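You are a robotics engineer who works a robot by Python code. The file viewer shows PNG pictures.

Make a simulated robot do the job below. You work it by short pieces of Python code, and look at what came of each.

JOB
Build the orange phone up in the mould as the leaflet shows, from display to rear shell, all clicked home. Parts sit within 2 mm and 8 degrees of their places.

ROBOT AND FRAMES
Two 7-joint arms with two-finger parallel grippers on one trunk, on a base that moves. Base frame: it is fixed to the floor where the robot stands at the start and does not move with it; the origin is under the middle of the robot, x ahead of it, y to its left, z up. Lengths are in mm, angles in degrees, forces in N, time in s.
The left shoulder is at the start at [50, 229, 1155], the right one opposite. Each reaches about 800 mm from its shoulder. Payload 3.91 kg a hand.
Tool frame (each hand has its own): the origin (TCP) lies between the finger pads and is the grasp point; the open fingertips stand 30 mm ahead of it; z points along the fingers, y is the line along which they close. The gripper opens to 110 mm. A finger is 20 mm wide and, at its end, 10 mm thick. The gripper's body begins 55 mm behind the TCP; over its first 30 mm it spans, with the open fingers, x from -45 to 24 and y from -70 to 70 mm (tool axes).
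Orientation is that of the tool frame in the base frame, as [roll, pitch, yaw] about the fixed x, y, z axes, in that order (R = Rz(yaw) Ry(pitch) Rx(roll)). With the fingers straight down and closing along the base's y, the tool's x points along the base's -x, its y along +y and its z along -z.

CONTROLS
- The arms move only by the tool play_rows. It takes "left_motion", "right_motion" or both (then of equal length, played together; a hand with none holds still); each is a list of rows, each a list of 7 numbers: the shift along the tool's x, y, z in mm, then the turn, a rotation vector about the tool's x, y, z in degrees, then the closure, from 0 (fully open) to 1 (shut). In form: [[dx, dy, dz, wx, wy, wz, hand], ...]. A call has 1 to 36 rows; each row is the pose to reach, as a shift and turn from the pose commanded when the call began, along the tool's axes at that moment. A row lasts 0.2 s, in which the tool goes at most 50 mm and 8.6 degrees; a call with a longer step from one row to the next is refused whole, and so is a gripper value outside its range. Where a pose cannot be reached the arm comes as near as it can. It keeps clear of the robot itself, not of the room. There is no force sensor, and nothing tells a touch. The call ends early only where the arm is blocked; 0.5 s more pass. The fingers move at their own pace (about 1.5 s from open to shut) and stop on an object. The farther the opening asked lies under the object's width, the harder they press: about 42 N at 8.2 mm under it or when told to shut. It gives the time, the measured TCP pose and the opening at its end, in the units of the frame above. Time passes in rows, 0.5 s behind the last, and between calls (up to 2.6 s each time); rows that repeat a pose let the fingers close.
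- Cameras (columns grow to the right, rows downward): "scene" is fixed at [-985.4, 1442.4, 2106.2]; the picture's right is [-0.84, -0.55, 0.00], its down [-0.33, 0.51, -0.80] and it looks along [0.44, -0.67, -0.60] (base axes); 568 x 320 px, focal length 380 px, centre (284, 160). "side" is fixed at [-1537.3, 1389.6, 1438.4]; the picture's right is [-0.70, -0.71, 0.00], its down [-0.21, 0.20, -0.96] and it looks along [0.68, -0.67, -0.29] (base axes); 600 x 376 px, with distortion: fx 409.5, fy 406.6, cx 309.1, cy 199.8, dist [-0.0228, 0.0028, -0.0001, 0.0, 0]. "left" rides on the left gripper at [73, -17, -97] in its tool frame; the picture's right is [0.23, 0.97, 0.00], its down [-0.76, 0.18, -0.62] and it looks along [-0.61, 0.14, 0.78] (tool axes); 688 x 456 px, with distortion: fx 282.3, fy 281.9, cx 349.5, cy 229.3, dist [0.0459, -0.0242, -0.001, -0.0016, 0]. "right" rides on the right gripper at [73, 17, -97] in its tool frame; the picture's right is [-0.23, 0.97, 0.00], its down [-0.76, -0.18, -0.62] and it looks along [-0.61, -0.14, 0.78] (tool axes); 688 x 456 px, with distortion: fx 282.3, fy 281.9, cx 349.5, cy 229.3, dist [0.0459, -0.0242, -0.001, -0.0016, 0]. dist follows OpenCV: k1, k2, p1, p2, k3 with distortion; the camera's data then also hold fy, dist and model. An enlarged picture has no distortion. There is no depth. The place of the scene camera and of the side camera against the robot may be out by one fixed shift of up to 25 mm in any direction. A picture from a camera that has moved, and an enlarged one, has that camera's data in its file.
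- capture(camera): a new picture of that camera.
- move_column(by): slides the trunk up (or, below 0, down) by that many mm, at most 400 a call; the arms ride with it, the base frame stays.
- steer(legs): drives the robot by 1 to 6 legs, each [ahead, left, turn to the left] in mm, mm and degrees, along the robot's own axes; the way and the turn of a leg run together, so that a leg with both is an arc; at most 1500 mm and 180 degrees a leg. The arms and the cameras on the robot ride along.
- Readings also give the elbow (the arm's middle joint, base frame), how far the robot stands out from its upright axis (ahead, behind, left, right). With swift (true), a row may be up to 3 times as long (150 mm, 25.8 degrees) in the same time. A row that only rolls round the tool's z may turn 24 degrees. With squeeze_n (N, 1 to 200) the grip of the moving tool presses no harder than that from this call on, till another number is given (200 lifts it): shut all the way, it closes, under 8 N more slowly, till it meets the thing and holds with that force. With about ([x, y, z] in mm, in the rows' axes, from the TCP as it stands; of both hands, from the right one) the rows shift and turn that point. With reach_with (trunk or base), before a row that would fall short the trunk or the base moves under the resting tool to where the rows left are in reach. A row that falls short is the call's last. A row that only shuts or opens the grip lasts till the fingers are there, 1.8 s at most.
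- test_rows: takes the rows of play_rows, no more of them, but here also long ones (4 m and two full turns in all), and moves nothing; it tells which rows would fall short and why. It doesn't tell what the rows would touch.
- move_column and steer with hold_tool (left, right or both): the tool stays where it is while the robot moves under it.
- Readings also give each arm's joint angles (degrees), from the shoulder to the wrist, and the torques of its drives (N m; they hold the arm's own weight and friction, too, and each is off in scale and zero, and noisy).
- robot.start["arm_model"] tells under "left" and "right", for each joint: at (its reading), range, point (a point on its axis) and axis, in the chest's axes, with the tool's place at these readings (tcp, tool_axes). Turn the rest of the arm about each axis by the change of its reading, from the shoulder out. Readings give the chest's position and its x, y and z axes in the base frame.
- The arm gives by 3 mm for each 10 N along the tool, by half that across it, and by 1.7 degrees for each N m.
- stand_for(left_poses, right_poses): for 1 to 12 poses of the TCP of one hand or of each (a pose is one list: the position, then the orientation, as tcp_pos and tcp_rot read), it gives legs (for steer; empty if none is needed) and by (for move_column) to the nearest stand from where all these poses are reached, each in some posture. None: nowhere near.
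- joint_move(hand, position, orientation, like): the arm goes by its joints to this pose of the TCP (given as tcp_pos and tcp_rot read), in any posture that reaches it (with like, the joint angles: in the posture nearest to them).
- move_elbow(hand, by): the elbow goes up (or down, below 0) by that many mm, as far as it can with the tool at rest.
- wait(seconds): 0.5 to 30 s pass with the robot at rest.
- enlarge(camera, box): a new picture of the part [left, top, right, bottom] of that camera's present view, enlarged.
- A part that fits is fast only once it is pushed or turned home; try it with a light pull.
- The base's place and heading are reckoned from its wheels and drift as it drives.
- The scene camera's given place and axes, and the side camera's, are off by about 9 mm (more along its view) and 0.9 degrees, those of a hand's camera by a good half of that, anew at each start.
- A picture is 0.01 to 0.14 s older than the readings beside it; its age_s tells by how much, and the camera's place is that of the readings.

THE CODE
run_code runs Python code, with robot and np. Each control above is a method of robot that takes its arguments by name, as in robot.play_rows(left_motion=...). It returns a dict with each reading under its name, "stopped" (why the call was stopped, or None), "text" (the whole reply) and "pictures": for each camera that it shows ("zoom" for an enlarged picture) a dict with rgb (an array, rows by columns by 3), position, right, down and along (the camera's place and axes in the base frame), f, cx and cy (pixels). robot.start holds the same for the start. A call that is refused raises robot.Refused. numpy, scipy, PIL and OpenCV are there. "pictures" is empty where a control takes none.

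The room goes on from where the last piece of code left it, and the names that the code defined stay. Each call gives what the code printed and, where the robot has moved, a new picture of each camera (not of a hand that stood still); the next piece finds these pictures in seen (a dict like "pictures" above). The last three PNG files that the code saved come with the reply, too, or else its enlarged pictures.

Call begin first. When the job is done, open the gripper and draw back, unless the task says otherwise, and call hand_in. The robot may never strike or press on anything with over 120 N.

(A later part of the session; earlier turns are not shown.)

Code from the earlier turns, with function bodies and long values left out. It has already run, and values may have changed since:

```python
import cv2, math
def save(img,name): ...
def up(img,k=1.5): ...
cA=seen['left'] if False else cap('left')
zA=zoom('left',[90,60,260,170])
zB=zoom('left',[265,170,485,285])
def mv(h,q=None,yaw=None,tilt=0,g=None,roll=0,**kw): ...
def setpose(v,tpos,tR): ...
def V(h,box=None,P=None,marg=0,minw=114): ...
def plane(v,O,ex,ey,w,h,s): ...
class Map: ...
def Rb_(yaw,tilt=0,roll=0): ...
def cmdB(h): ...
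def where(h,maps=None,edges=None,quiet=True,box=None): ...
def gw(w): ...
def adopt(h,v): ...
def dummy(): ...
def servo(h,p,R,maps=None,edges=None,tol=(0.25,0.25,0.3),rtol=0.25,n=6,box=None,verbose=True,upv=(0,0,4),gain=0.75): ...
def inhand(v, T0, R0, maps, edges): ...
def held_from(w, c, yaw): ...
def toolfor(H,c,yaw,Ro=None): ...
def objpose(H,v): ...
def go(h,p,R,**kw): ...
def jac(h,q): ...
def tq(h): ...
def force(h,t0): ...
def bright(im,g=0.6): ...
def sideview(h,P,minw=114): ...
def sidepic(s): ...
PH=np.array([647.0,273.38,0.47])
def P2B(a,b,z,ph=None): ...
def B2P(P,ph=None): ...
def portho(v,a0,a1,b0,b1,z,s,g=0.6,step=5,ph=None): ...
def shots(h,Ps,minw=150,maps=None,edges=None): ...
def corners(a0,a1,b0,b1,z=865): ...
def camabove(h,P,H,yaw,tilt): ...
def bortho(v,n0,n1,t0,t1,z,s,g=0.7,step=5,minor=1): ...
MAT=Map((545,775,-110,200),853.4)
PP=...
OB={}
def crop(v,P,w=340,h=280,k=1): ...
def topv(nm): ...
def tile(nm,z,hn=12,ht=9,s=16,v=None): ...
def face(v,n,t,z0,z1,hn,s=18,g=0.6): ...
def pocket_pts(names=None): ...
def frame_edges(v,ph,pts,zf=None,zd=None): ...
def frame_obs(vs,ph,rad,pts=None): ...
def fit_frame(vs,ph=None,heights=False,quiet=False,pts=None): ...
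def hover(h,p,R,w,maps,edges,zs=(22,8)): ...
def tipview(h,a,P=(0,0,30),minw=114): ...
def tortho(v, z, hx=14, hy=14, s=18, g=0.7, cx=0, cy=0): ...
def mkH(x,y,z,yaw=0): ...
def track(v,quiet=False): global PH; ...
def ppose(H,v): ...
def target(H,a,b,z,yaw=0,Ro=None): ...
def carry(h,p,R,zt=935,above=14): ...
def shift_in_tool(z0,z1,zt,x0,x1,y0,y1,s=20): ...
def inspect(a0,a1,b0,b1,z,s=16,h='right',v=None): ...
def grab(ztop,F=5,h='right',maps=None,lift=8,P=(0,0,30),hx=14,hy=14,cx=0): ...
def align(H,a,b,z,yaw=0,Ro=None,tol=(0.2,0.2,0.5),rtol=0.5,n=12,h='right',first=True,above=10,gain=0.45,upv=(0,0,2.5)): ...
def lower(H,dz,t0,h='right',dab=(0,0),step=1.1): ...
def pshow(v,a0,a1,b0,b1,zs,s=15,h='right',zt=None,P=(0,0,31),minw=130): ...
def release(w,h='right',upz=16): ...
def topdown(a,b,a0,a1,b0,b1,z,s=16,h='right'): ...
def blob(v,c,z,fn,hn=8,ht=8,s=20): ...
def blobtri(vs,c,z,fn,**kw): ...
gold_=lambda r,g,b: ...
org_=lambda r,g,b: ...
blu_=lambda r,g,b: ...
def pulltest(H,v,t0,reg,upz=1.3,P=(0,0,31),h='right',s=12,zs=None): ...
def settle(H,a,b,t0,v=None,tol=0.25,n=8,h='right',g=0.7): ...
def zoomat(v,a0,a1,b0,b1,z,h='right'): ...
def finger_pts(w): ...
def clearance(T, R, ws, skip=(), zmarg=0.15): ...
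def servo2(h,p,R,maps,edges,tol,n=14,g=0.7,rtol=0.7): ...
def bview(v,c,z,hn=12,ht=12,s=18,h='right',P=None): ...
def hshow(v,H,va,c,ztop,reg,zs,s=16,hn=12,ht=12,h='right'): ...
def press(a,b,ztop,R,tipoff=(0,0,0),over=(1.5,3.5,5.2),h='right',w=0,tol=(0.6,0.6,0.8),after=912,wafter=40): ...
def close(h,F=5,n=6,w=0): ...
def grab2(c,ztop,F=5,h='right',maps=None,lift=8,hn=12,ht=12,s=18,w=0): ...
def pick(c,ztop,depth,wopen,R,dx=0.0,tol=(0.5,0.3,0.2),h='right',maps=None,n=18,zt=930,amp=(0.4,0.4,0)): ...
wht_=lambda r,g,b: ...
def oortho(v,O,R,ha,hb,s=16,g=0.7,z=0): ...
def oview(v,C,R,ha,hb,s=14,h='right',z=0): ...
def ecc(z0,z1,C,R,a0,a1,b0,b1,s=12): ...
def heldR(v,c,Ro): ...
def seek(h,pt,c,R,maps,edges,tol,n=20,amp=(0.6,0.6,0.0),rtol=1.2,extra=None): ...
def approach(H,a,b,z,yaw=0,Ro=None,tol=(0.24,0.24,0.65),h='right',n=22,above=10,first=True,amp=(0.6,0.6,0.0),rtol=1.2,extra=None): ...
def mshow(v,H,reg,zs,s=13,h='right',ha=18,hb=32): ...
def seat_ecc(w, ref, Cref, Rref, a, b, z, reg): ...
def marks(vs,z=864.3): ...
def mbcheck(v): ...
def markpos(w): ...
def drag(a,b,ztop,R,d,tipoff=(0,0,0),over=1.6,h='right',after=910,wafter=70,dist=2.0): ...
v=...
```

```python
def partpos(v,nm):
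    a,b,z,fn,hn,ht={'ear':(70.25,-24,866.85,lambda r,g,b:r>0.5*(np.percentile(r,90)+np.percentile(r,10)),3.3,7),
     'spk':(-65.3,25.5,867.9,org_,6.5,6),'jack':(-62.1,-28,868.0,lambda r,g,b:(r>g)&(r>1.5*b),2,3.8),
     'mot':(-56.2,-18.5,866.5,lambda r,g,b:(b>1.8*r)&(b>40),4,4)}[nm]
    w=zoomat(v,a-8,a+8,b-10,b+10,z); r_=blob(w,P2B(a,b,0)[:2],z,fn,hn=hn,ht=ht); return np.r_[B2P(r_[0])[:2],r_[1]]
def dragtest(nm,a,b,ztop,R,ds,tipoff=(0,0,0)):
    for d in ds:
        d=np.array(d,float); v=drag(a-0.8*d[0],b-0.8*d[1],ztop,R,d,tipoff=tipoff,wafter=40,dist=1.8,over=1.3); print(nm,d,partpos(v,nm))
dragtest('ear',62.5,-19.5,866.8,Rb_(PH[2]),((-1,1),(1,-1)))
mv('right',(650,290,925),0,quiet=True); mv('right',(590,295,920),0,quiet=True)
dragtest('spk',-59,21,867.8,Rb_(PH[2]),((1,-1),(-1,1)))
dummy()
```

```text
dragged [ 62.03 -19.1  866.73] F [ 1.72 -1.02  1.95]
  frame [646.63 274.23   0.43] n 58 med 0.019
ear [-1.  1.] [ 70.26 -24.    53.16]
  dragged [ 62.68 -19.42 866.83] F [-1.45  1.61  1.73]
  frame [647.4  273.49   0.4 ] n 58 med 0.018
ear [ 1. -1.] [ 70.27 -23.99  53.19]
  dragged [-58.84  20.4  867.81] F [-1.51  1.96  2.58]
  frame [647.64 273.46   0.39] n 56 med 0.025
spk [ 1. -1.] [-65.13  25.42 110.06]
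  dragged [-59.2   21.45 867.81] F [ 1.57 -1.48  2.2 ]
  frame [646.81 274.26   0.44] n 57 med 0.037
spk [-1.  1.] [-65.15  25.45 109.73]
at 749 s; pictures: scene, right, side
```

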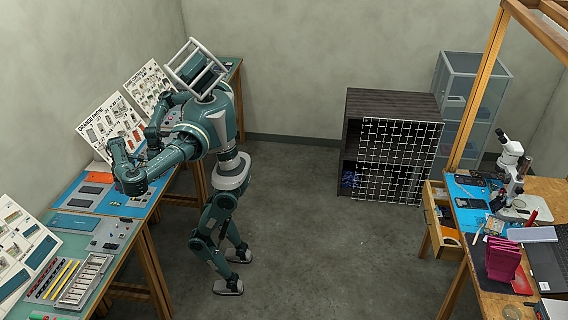

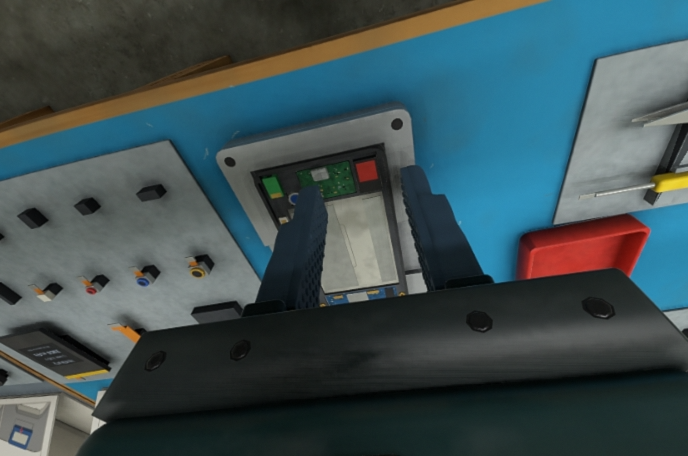

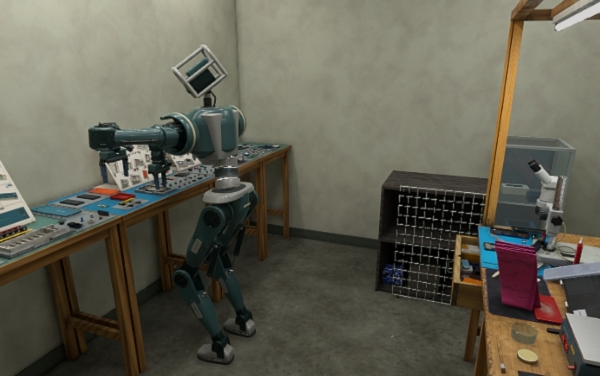

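```python
mv('right',(590,250,920),0,quiet=True)
dragtest('jack',-59.3,-21.3,867.9,Rb_(PH[2]),((1,1),(-1,-1)))
dragtest('mot',-57.0,-18.0,866.5,Rb_(PH[2],8),((1,1),(-1,-1)),tipoff=(10,0,0))
dummy()
```

```text
dragged [-59.72 -21.44 867.71] F [-2.9  -3.47  3.96]
  frame [647.22 274.27   0.46] n 58 med 0.025
jack [1. 1.] [-61.91 -28.05  14.17]
  dragged [-59.63 -21.66 867.96] F [2.49 1.83 2.13]
  frame [646.83 273.48   0.46] n 58 med 0.019
jack [-1. -1.] [-61.9  -28.05  14.14]
  dragged [-56.34 -17.08 866.59] F [-0.95  0.31  4.64]
  frame [647.97 274.01   0.4 ] n 63 med 0.028
mot [1. 1.] [-56.23 -18.58  31.26]
  dragged [-57.03 -18.04 866.49] F [1.61 2.34 3.35]
  frame [646.83 273.66   0.47] n 78 med 0.034
mot [-1. -1.] [-56.09 -18.52  31.09]
at 782 s; pictures: scene, right, side
```

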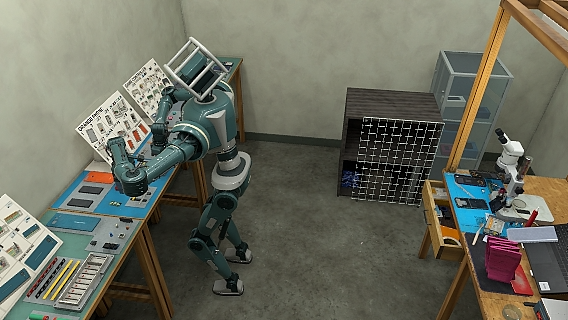

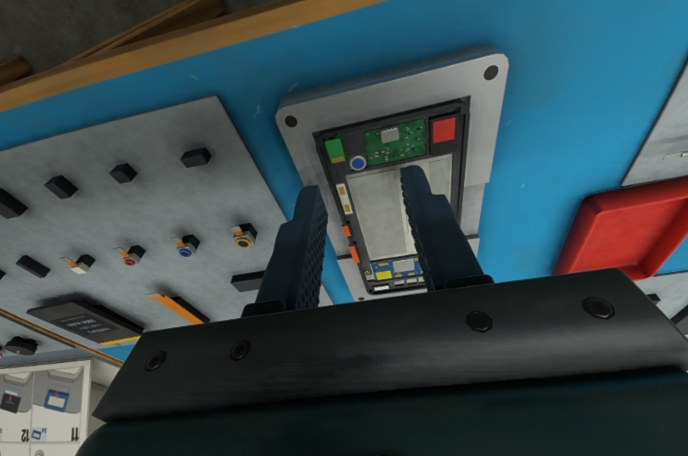

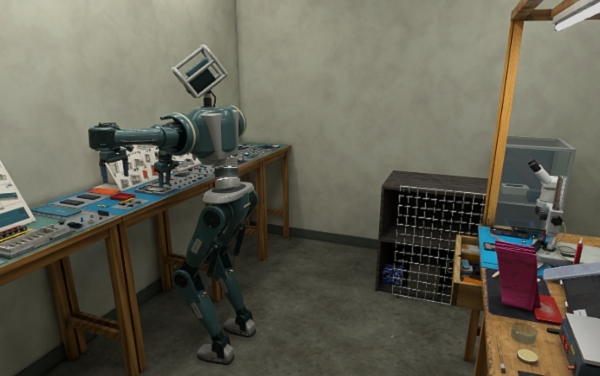

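```python
mv('right',(620,200,950),0,g=0,quiet=True)
CT={}
for names,P in ((('gold','blue'),(634,145,865)),(('red','white'),(634,56,865))):
    q=camabove('right',P,160,13,-12); mv('right',q,13,-12,hold=1,quiet=True); a=where('right',[MAT],[],quiet=False)
    for nm in names:
        v=V('right',P=[(*PP[nm],865)]); setpose(v,a['T'],a['TR']); CT[nm]=v
PP.update(gold=(633,165),blue=(633,120),red=(633,78),white=(633,34))
save(np.hstack([tile(nm,865,12,8,18,CT[nm]) for nm in ('gold','blue','red','white')]),'a.png')
print([CT[nm]['pos'] for nm in CT])
```

```text
loc T [690.52 146.41 914.23] d [-0.11 -0.12 -0.    0.21  0.07 -0.09] sd [0.05 0.04 0.06] n 151 0 med 0.066
  loc T [690.6   57.56 913.7 ] d [ 0.28  0.64  0.87  0.05  0.13 -0.02] sd [0.04 0.04 0.03] n 174 0 med 0.068
[array([ 634.13,  144.82, 1024.54]), array([ 634.13,  144.82, 1024.54]), array([ 634.16,   56.27, 1023.98]), array([ 634.16,   56.27, 1023.98])]
at 786 s; pictures: scene, right, side, a.png
```

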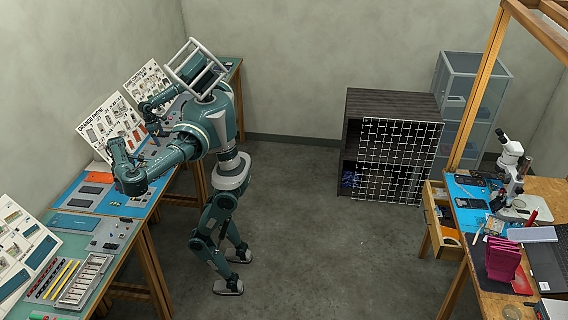

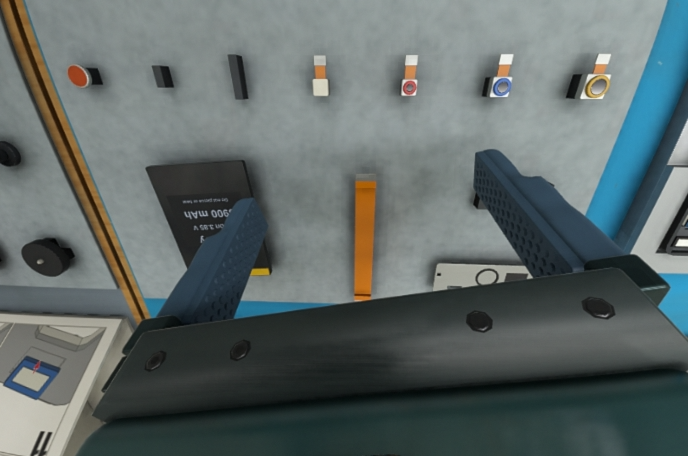

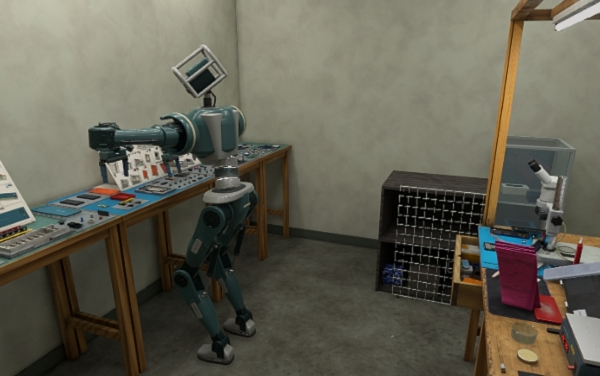

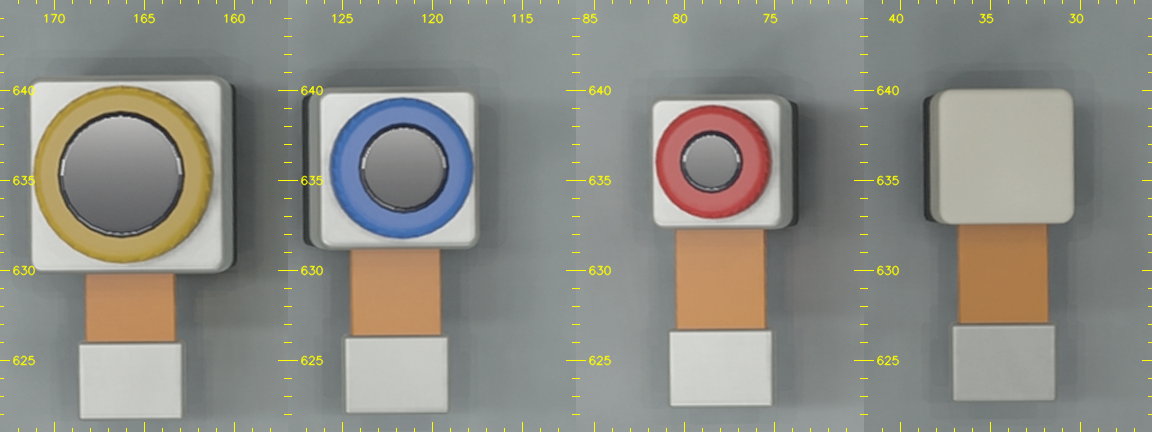

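```python
CC={'gold':(635.3,165.7),'blue':(635.6,121.9),'red':(636.0,78.1),'white':(636.35,34.2)}
print(CT.keys(),OB.keys())
save(np.hstack([bortho(CT[k],CC[k][0]-18,CC[k][0]+10,CC[k][1]-9,CC[k][1]+9,865,18) for k in CC]),'a.png')
hs={'gold':5.5,'blue':4.5,'red':3.75,'white':3.75}
for k in CC: print(k,OB[k]['pos'],CT[k]['pos'])
```

```text
dict_keys(['gold', 'blue', 'red', 'white']) dict_keys(['grn', 'mot', 'jack', 'spk', 'ear', 'gold', 'blue', 'red', 'white', 'ant', 'fp', 'pwr', 'vol'])
gold [623.28 284.7  999.74] [ 634.13  144.82 1024.54]
blue [623.28 284.7  999.74] [ 634.13  144.82 1024.54]
red [623.28 284.7  999.74] [ 634.16   56.27 1023.98]
white [623.28 284.7  999.74] [ 634.16   56.27 1023.98]
at 786 s; pictures: a.png
```

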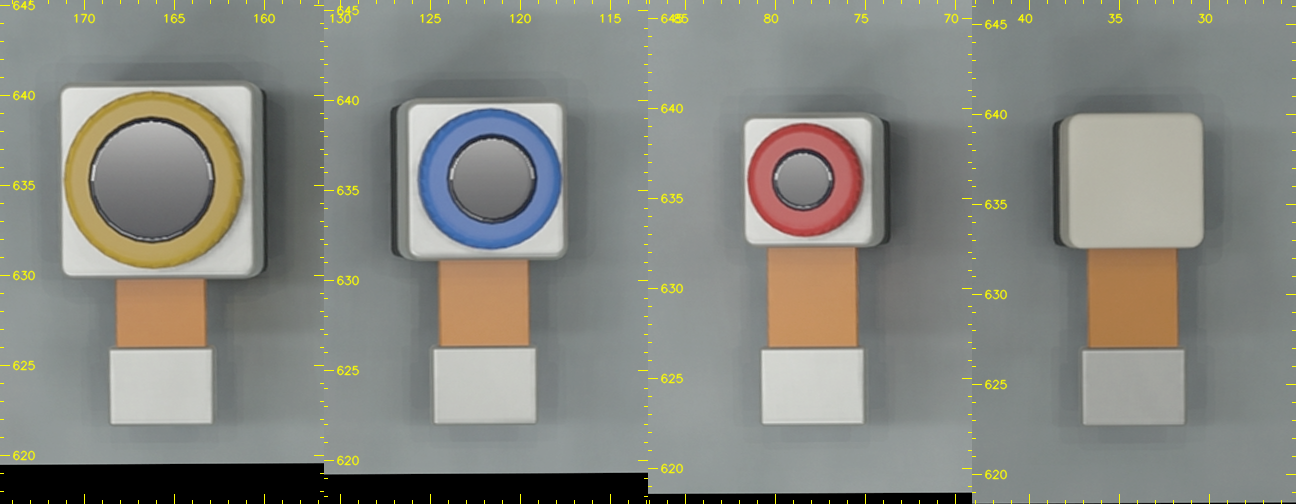

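```python
ims=[face(OB[k],CC[k][0]-4,CC[k][1]+hs[k],858,874,14,s=22) for k in CC]
save(np.vstack([np.hstack(ims[:2]),np.hstack(ims[2:])]),'a.png')
ims=[face(OB[k],CC[k][0]-4,CC[k][1]+2.8,858,874,14,s=22) for k in CC]
save(np.vstack([np.hstack(ims[:2]),np.hstack(ims[2:])]),'b.png')
```

```text
at 786 s; pictures: a.png, b.png
```

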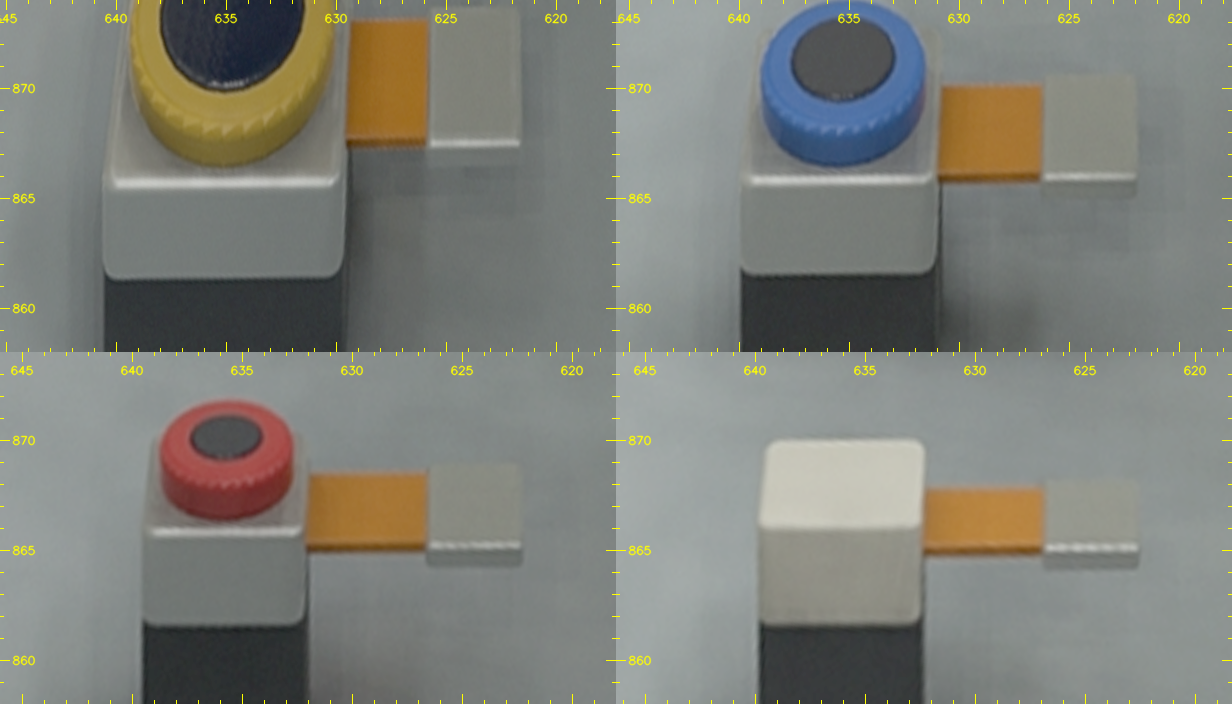

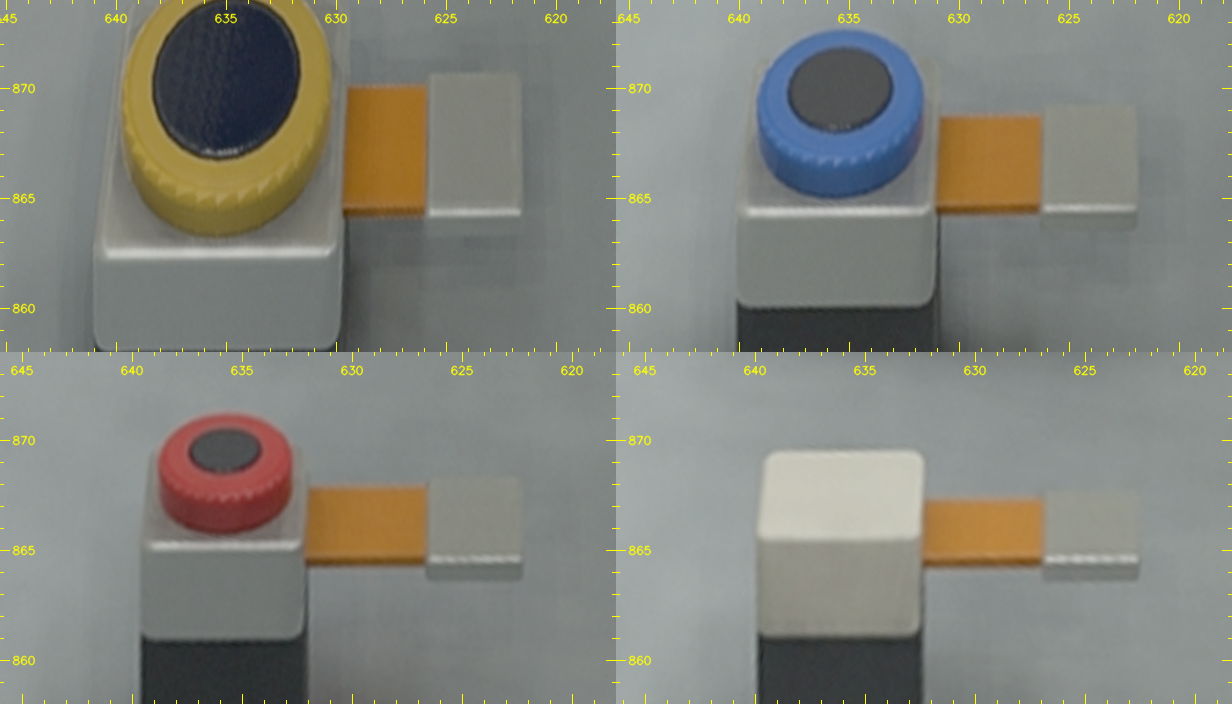

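```python
im=topdown(52,0,28,82,-42,42,864.8,s=15)
save(im,'a.png')
```

```text
frame [646.61 273.65   0.43] n 50 med 0.035
at 789 s; pictures: scene, right, side, a.png
```

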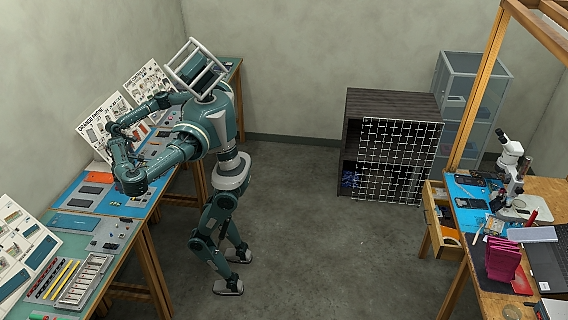

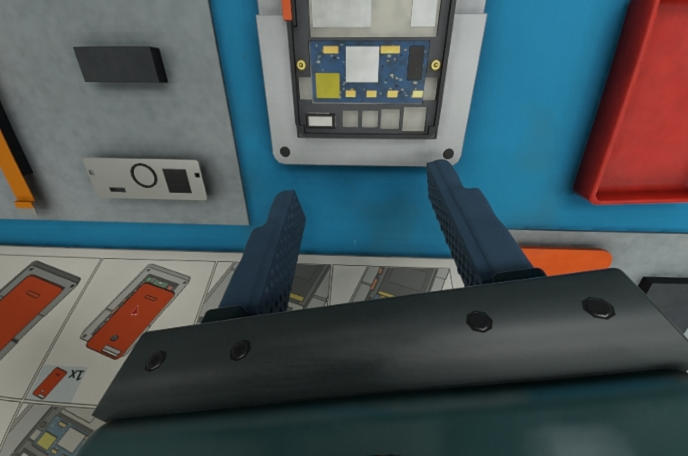

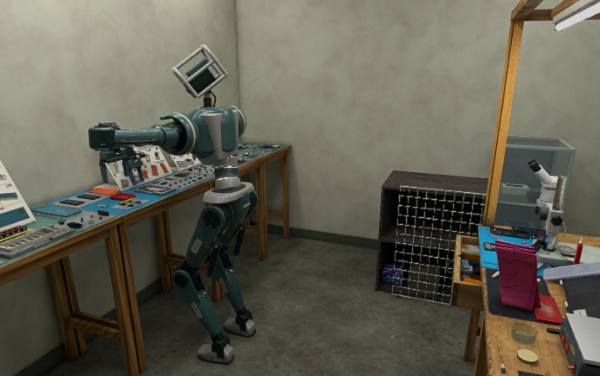

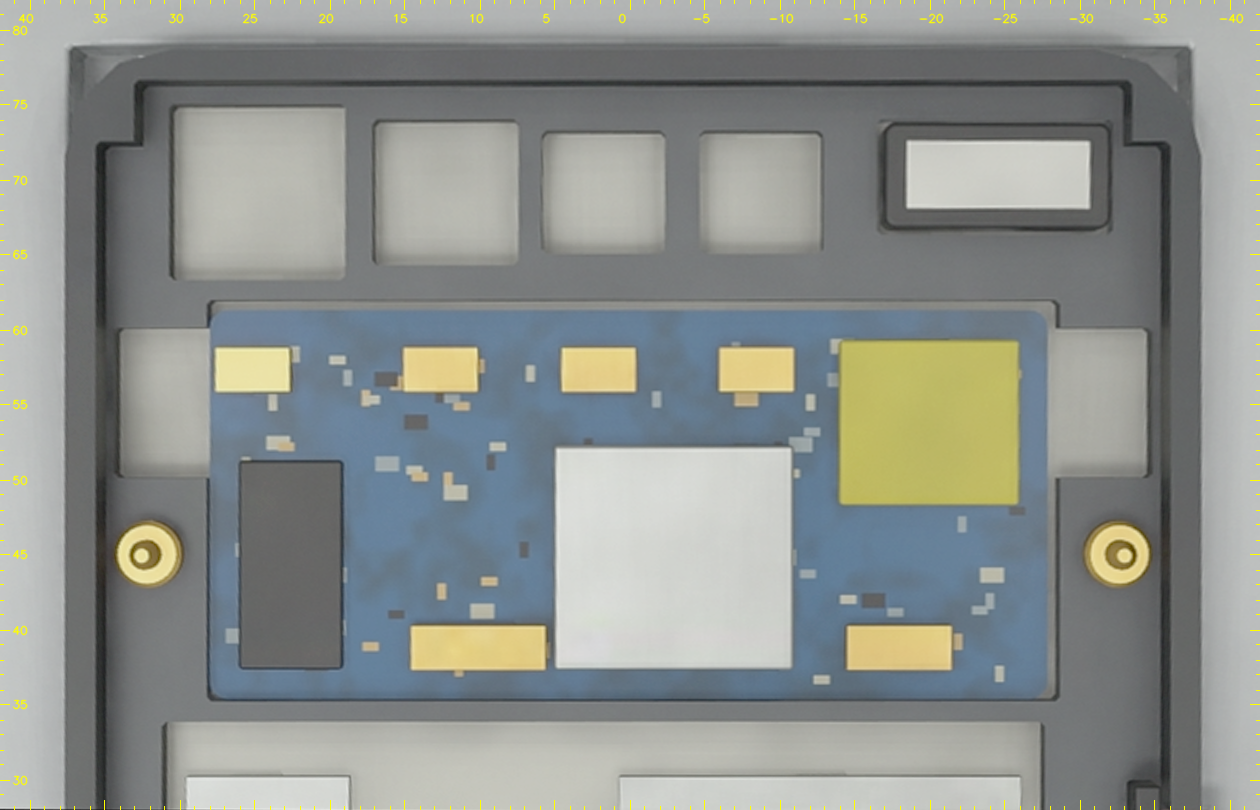

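```python
save(up(zA['rgb'],2) if callable(up) else cv2.resize(zA['rgb'],None,fx=2,fy=2),'a.png') if False else None
save(cv2.resize(zA['rgb'],None,fx=1.8,fy=1.8,interpolation=cv2.INTER_CUBIC),'a.png')
save(cv2.resize(zB['rgb'],None,fx=1.8,fy=1.8,interpolation=cv2.INTER_CUBIC),'b.png')
save(cv2.resize(cA['rgb'],None,fx=1.8,fy=1.8,interpolation=cv2.INTER_CUBIC),'c.png')
```

```text
at 789 s; pictures: a.png, b.png, c.png
```

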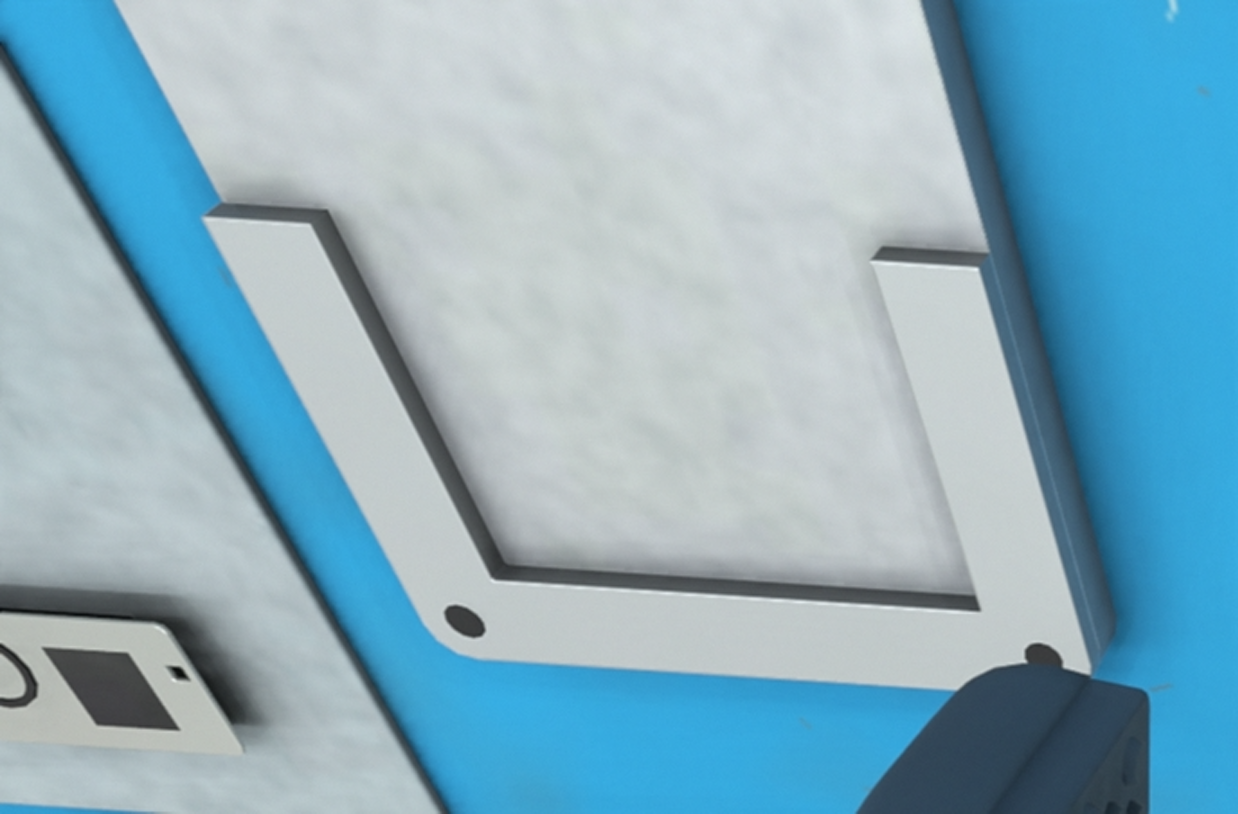

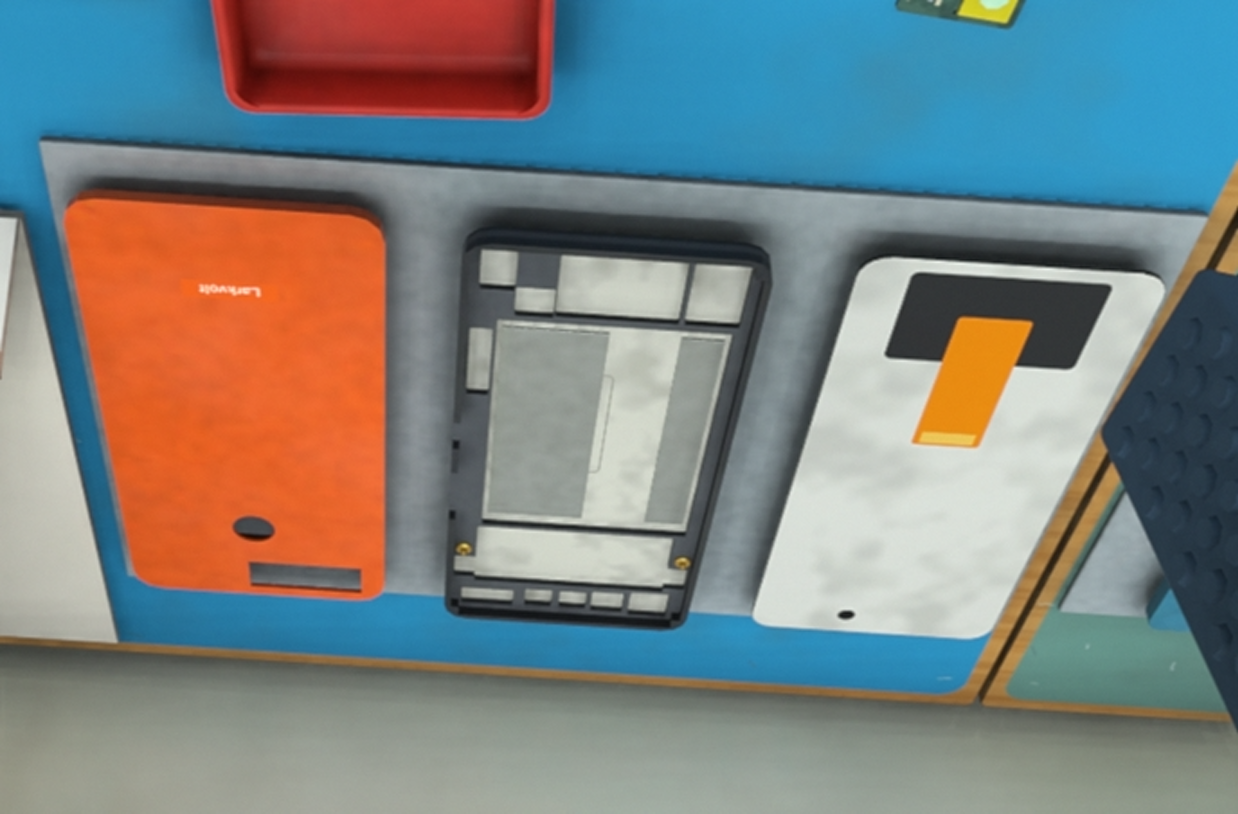

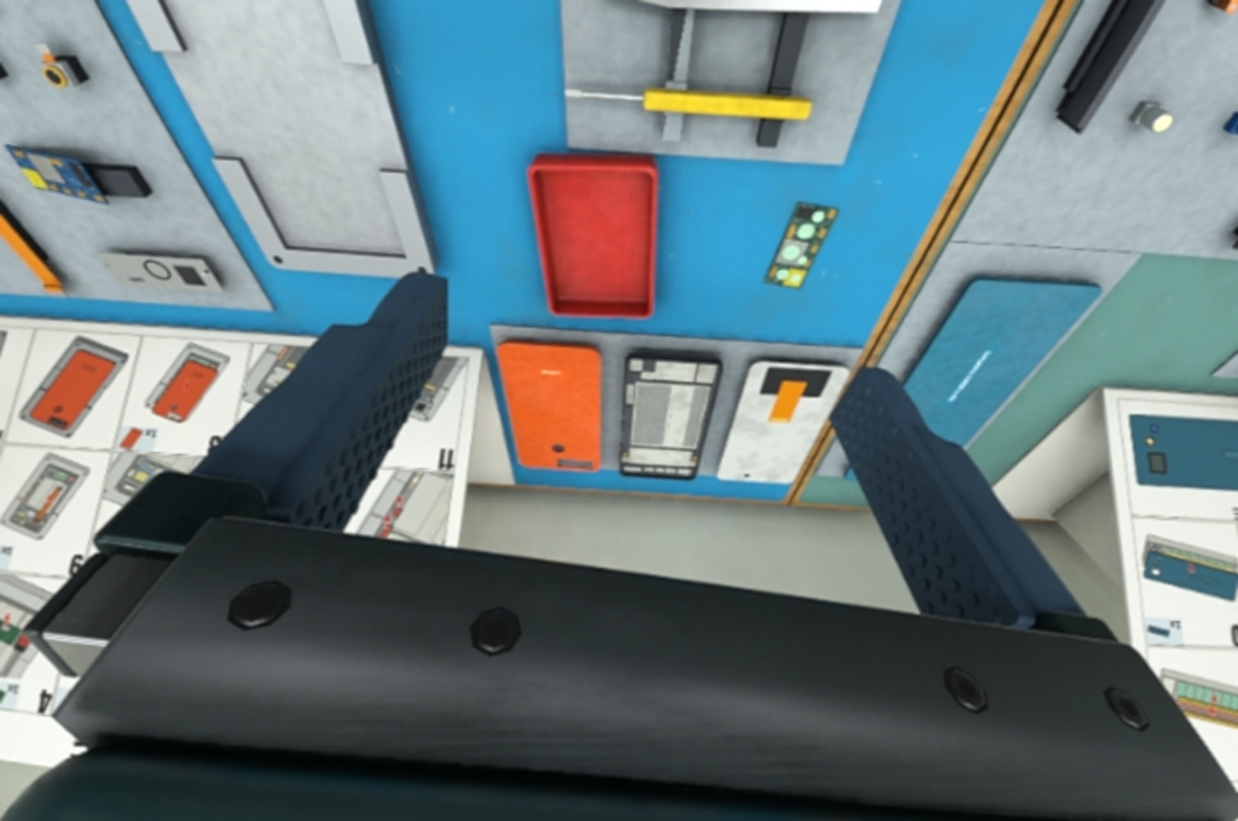

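```python
print(cmdB('right')[0])
mv('right',(660,240,1000),13,-12,g=gw(100),quiet=True)
mv('right',(690,215,1040),10,48,hold=2,quiet=True)
ey=-np.array([0.56,0,1])/np.hypot(0.56,1)
def LP(t,z): return np.array([790+0.56*(z-853),t,z])
def leaf(t0_,t1_,z0,z1,s=7):
    v=V('right',P=[LP(t,z) for t in (t0_,t1_) for z in (z0,z1)])
    return plane(v,LP(t1_,z1),(0,-1,0),ey,t1_-t0_,(z1-z0)*np.hypot(0.56,1),s)
save(leaf(20,360,853,1100,3.2),'a.png')
```

```text
[755.8  274.13 914.08]
at 792 s; pictures: scene, right, side, a.png
```

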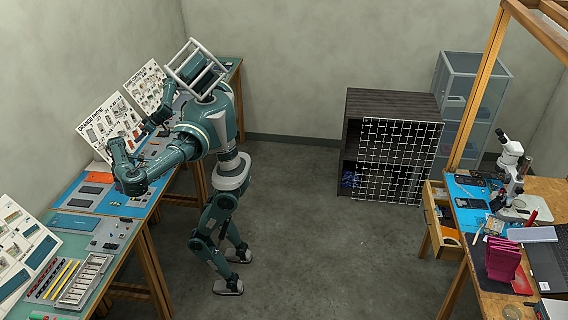

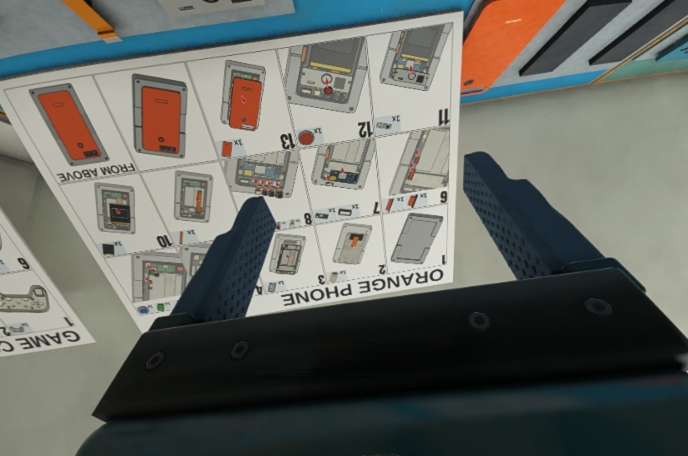

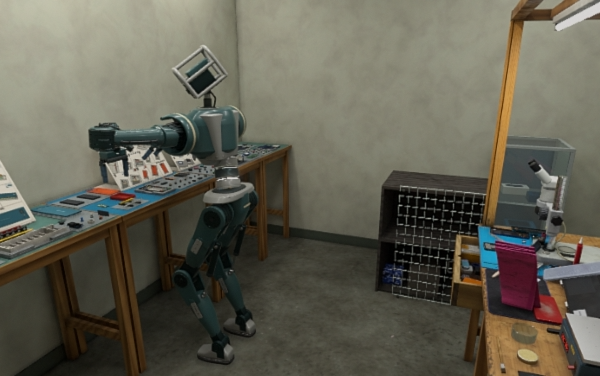

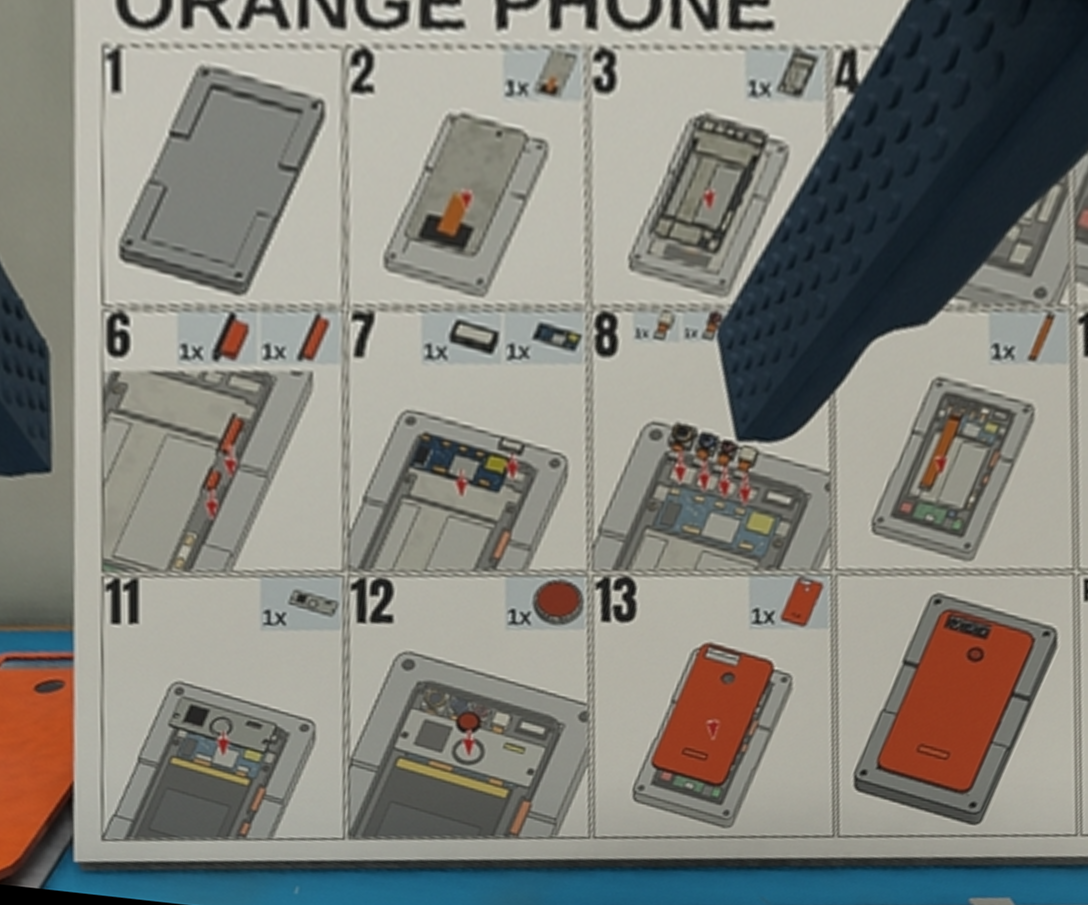

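```python
LF={}
def panel(i,s=8):
    r_,c_=divmod(i-1,5); t1_=328-76.5*c_; z1=1088-72*r_
    return leaf(t1_-77,t1_,z1-72,z1,s)
for i in (7,11,12,13,14): LF[i]=panel(i)
mv('right',(690,120,1040),10,48,hold=2,quiet=True)
for i in (8,9,15): LF[i]=panel(i)
mv('right',(690,40,1040),10,48,hold=2,quiet=True)
LF[10]=panel(10)
hcat=lambda L:np.hstack([x[:650,:610] for x in L])
save(np.vstack([hcat([LF[7],LF[8]]),hcat([LF[9],LF[10]])]),'a.png')
save(np.vstack([hcat([LF[11],LF[12]]),hcat([LF[13],LF[15]])]),'b.png')
```

```text
at 795 s; pictures: scene, right, side, a.png, b.png
```

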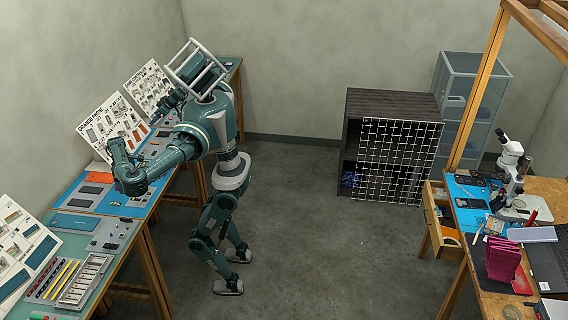

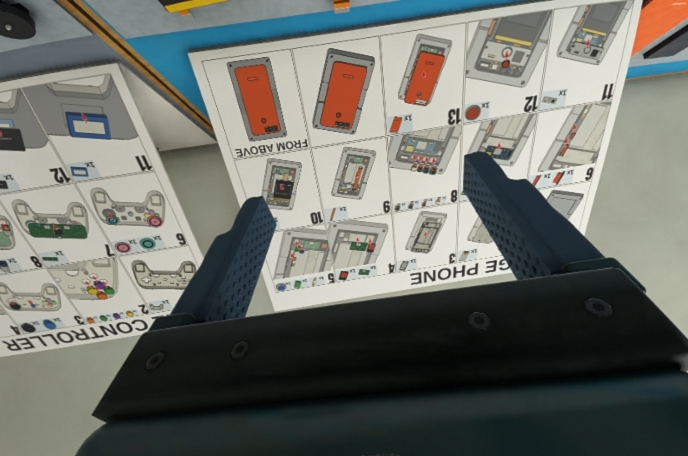

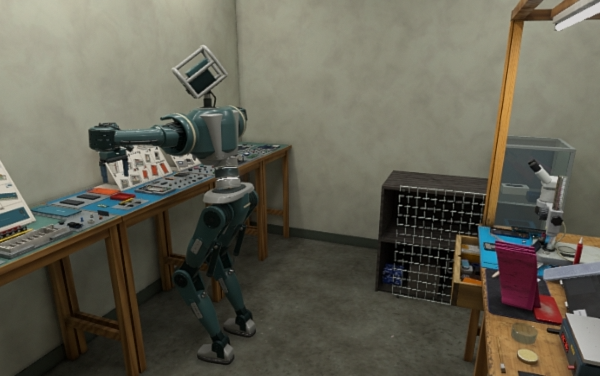

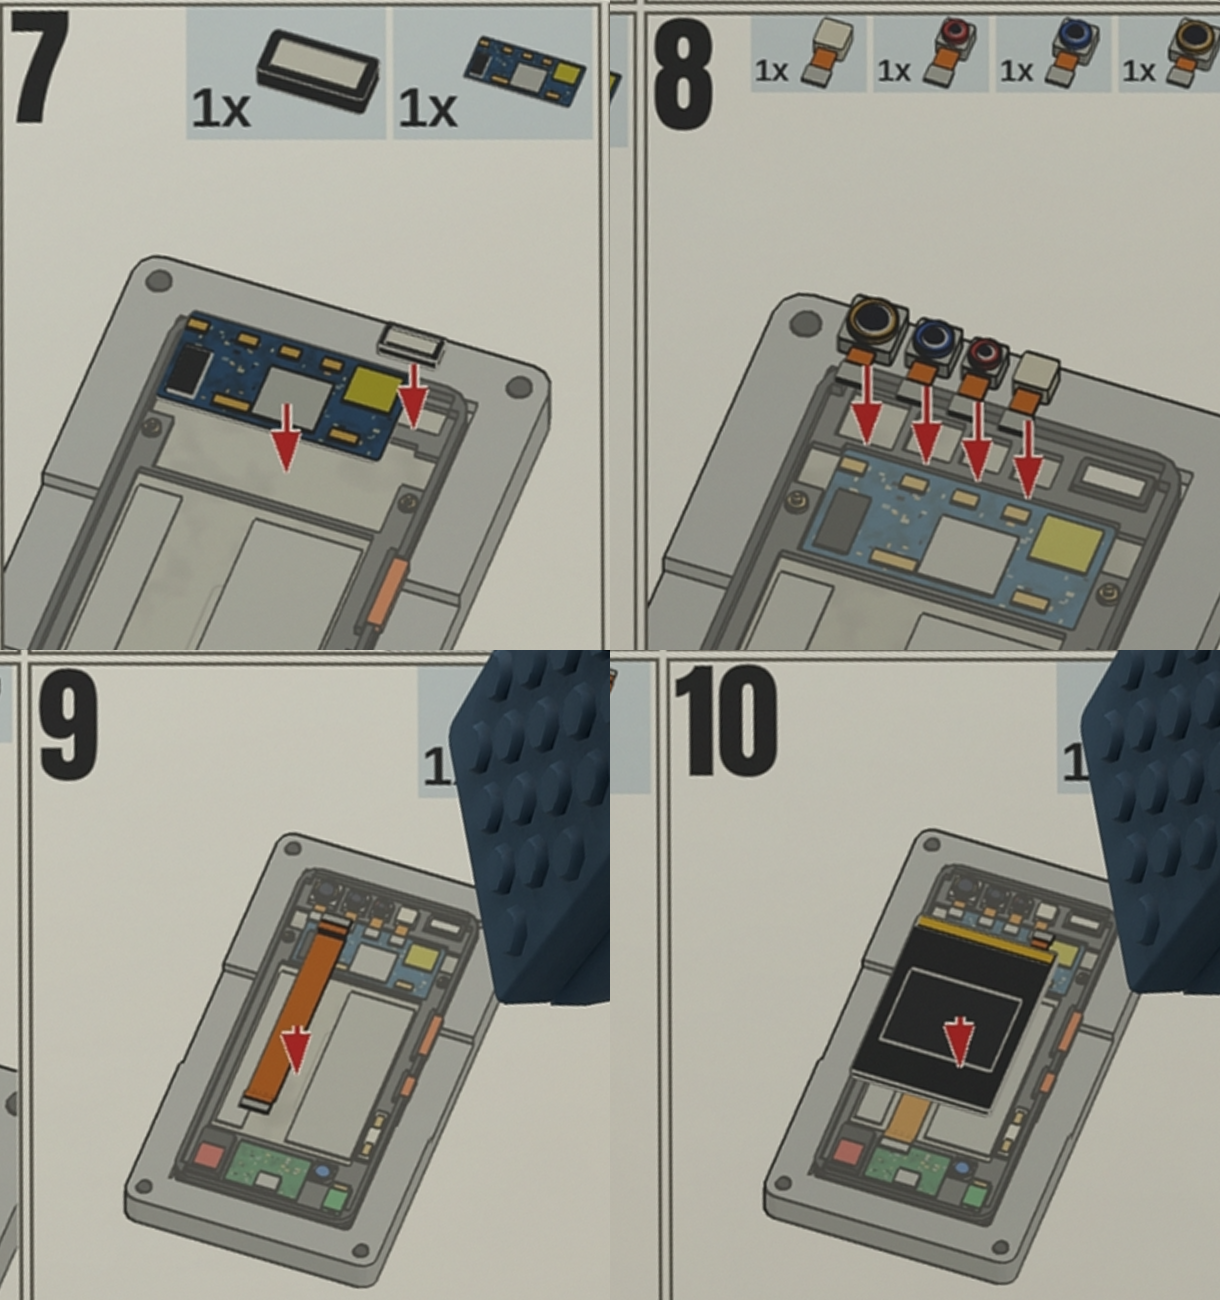

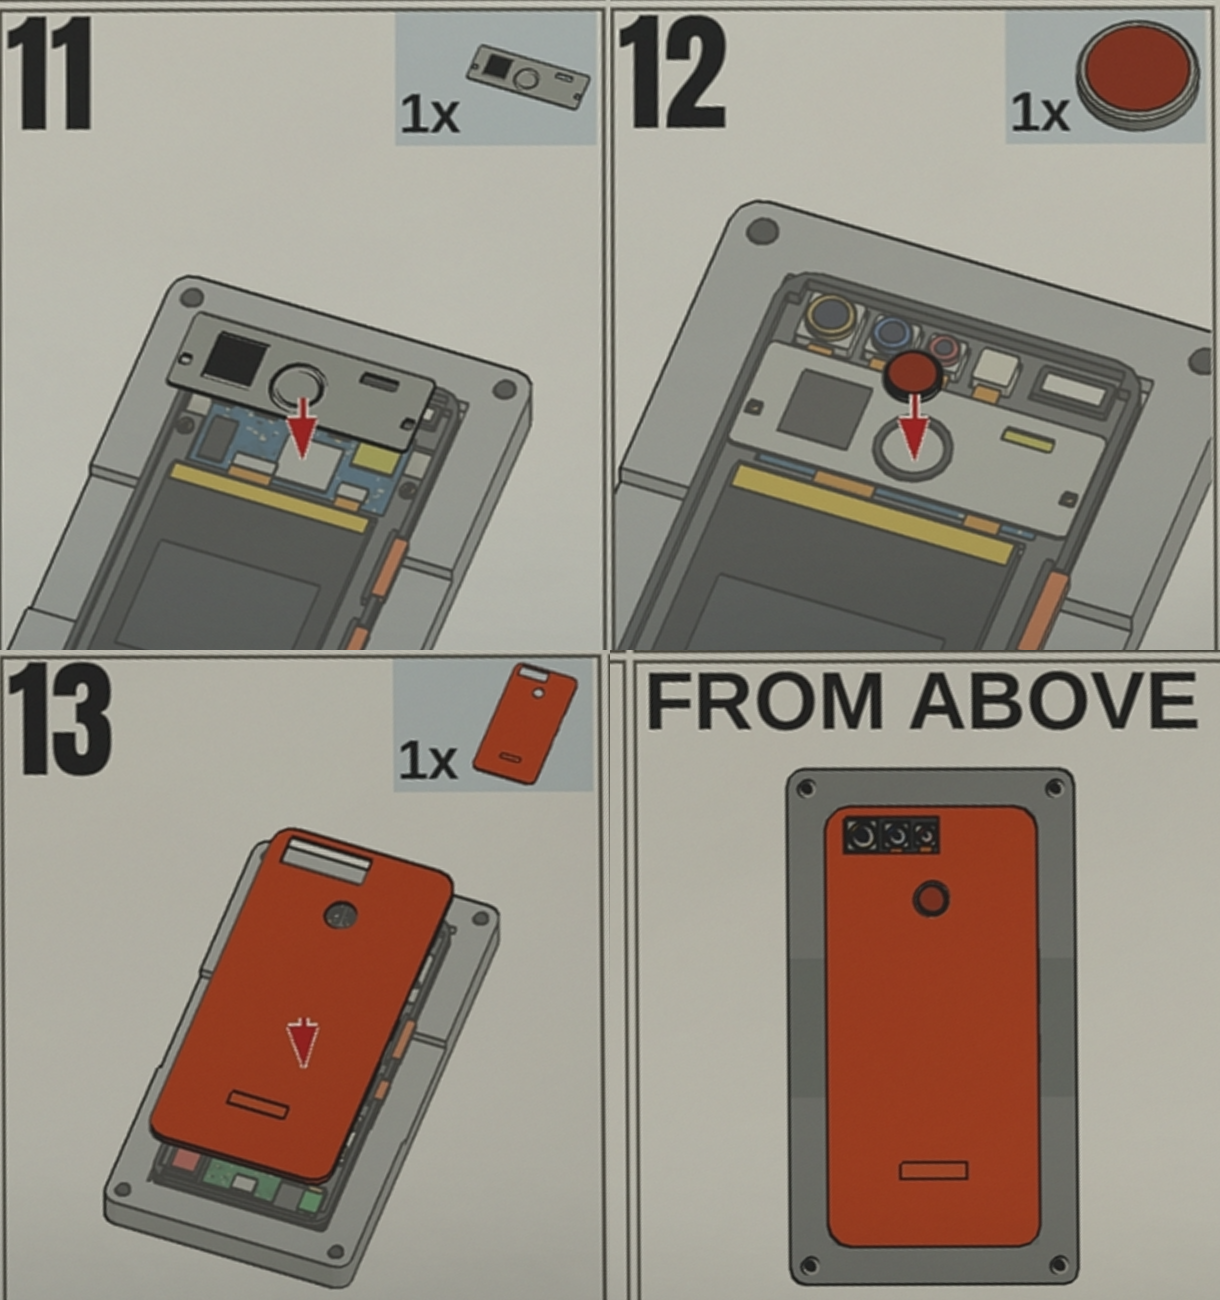

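```python
mv('right',(660,200,1000),13,-12,g=gw(60),quiet=True)
im=topdown(-58,0,-82,-30,-42,42,864.8,s=15)
save(im,'a.png')
```

```text
frame [646.85 273.59   0.43] n 100 med 0.035
at 799 s; pictures: scene, right, side, a.png
```

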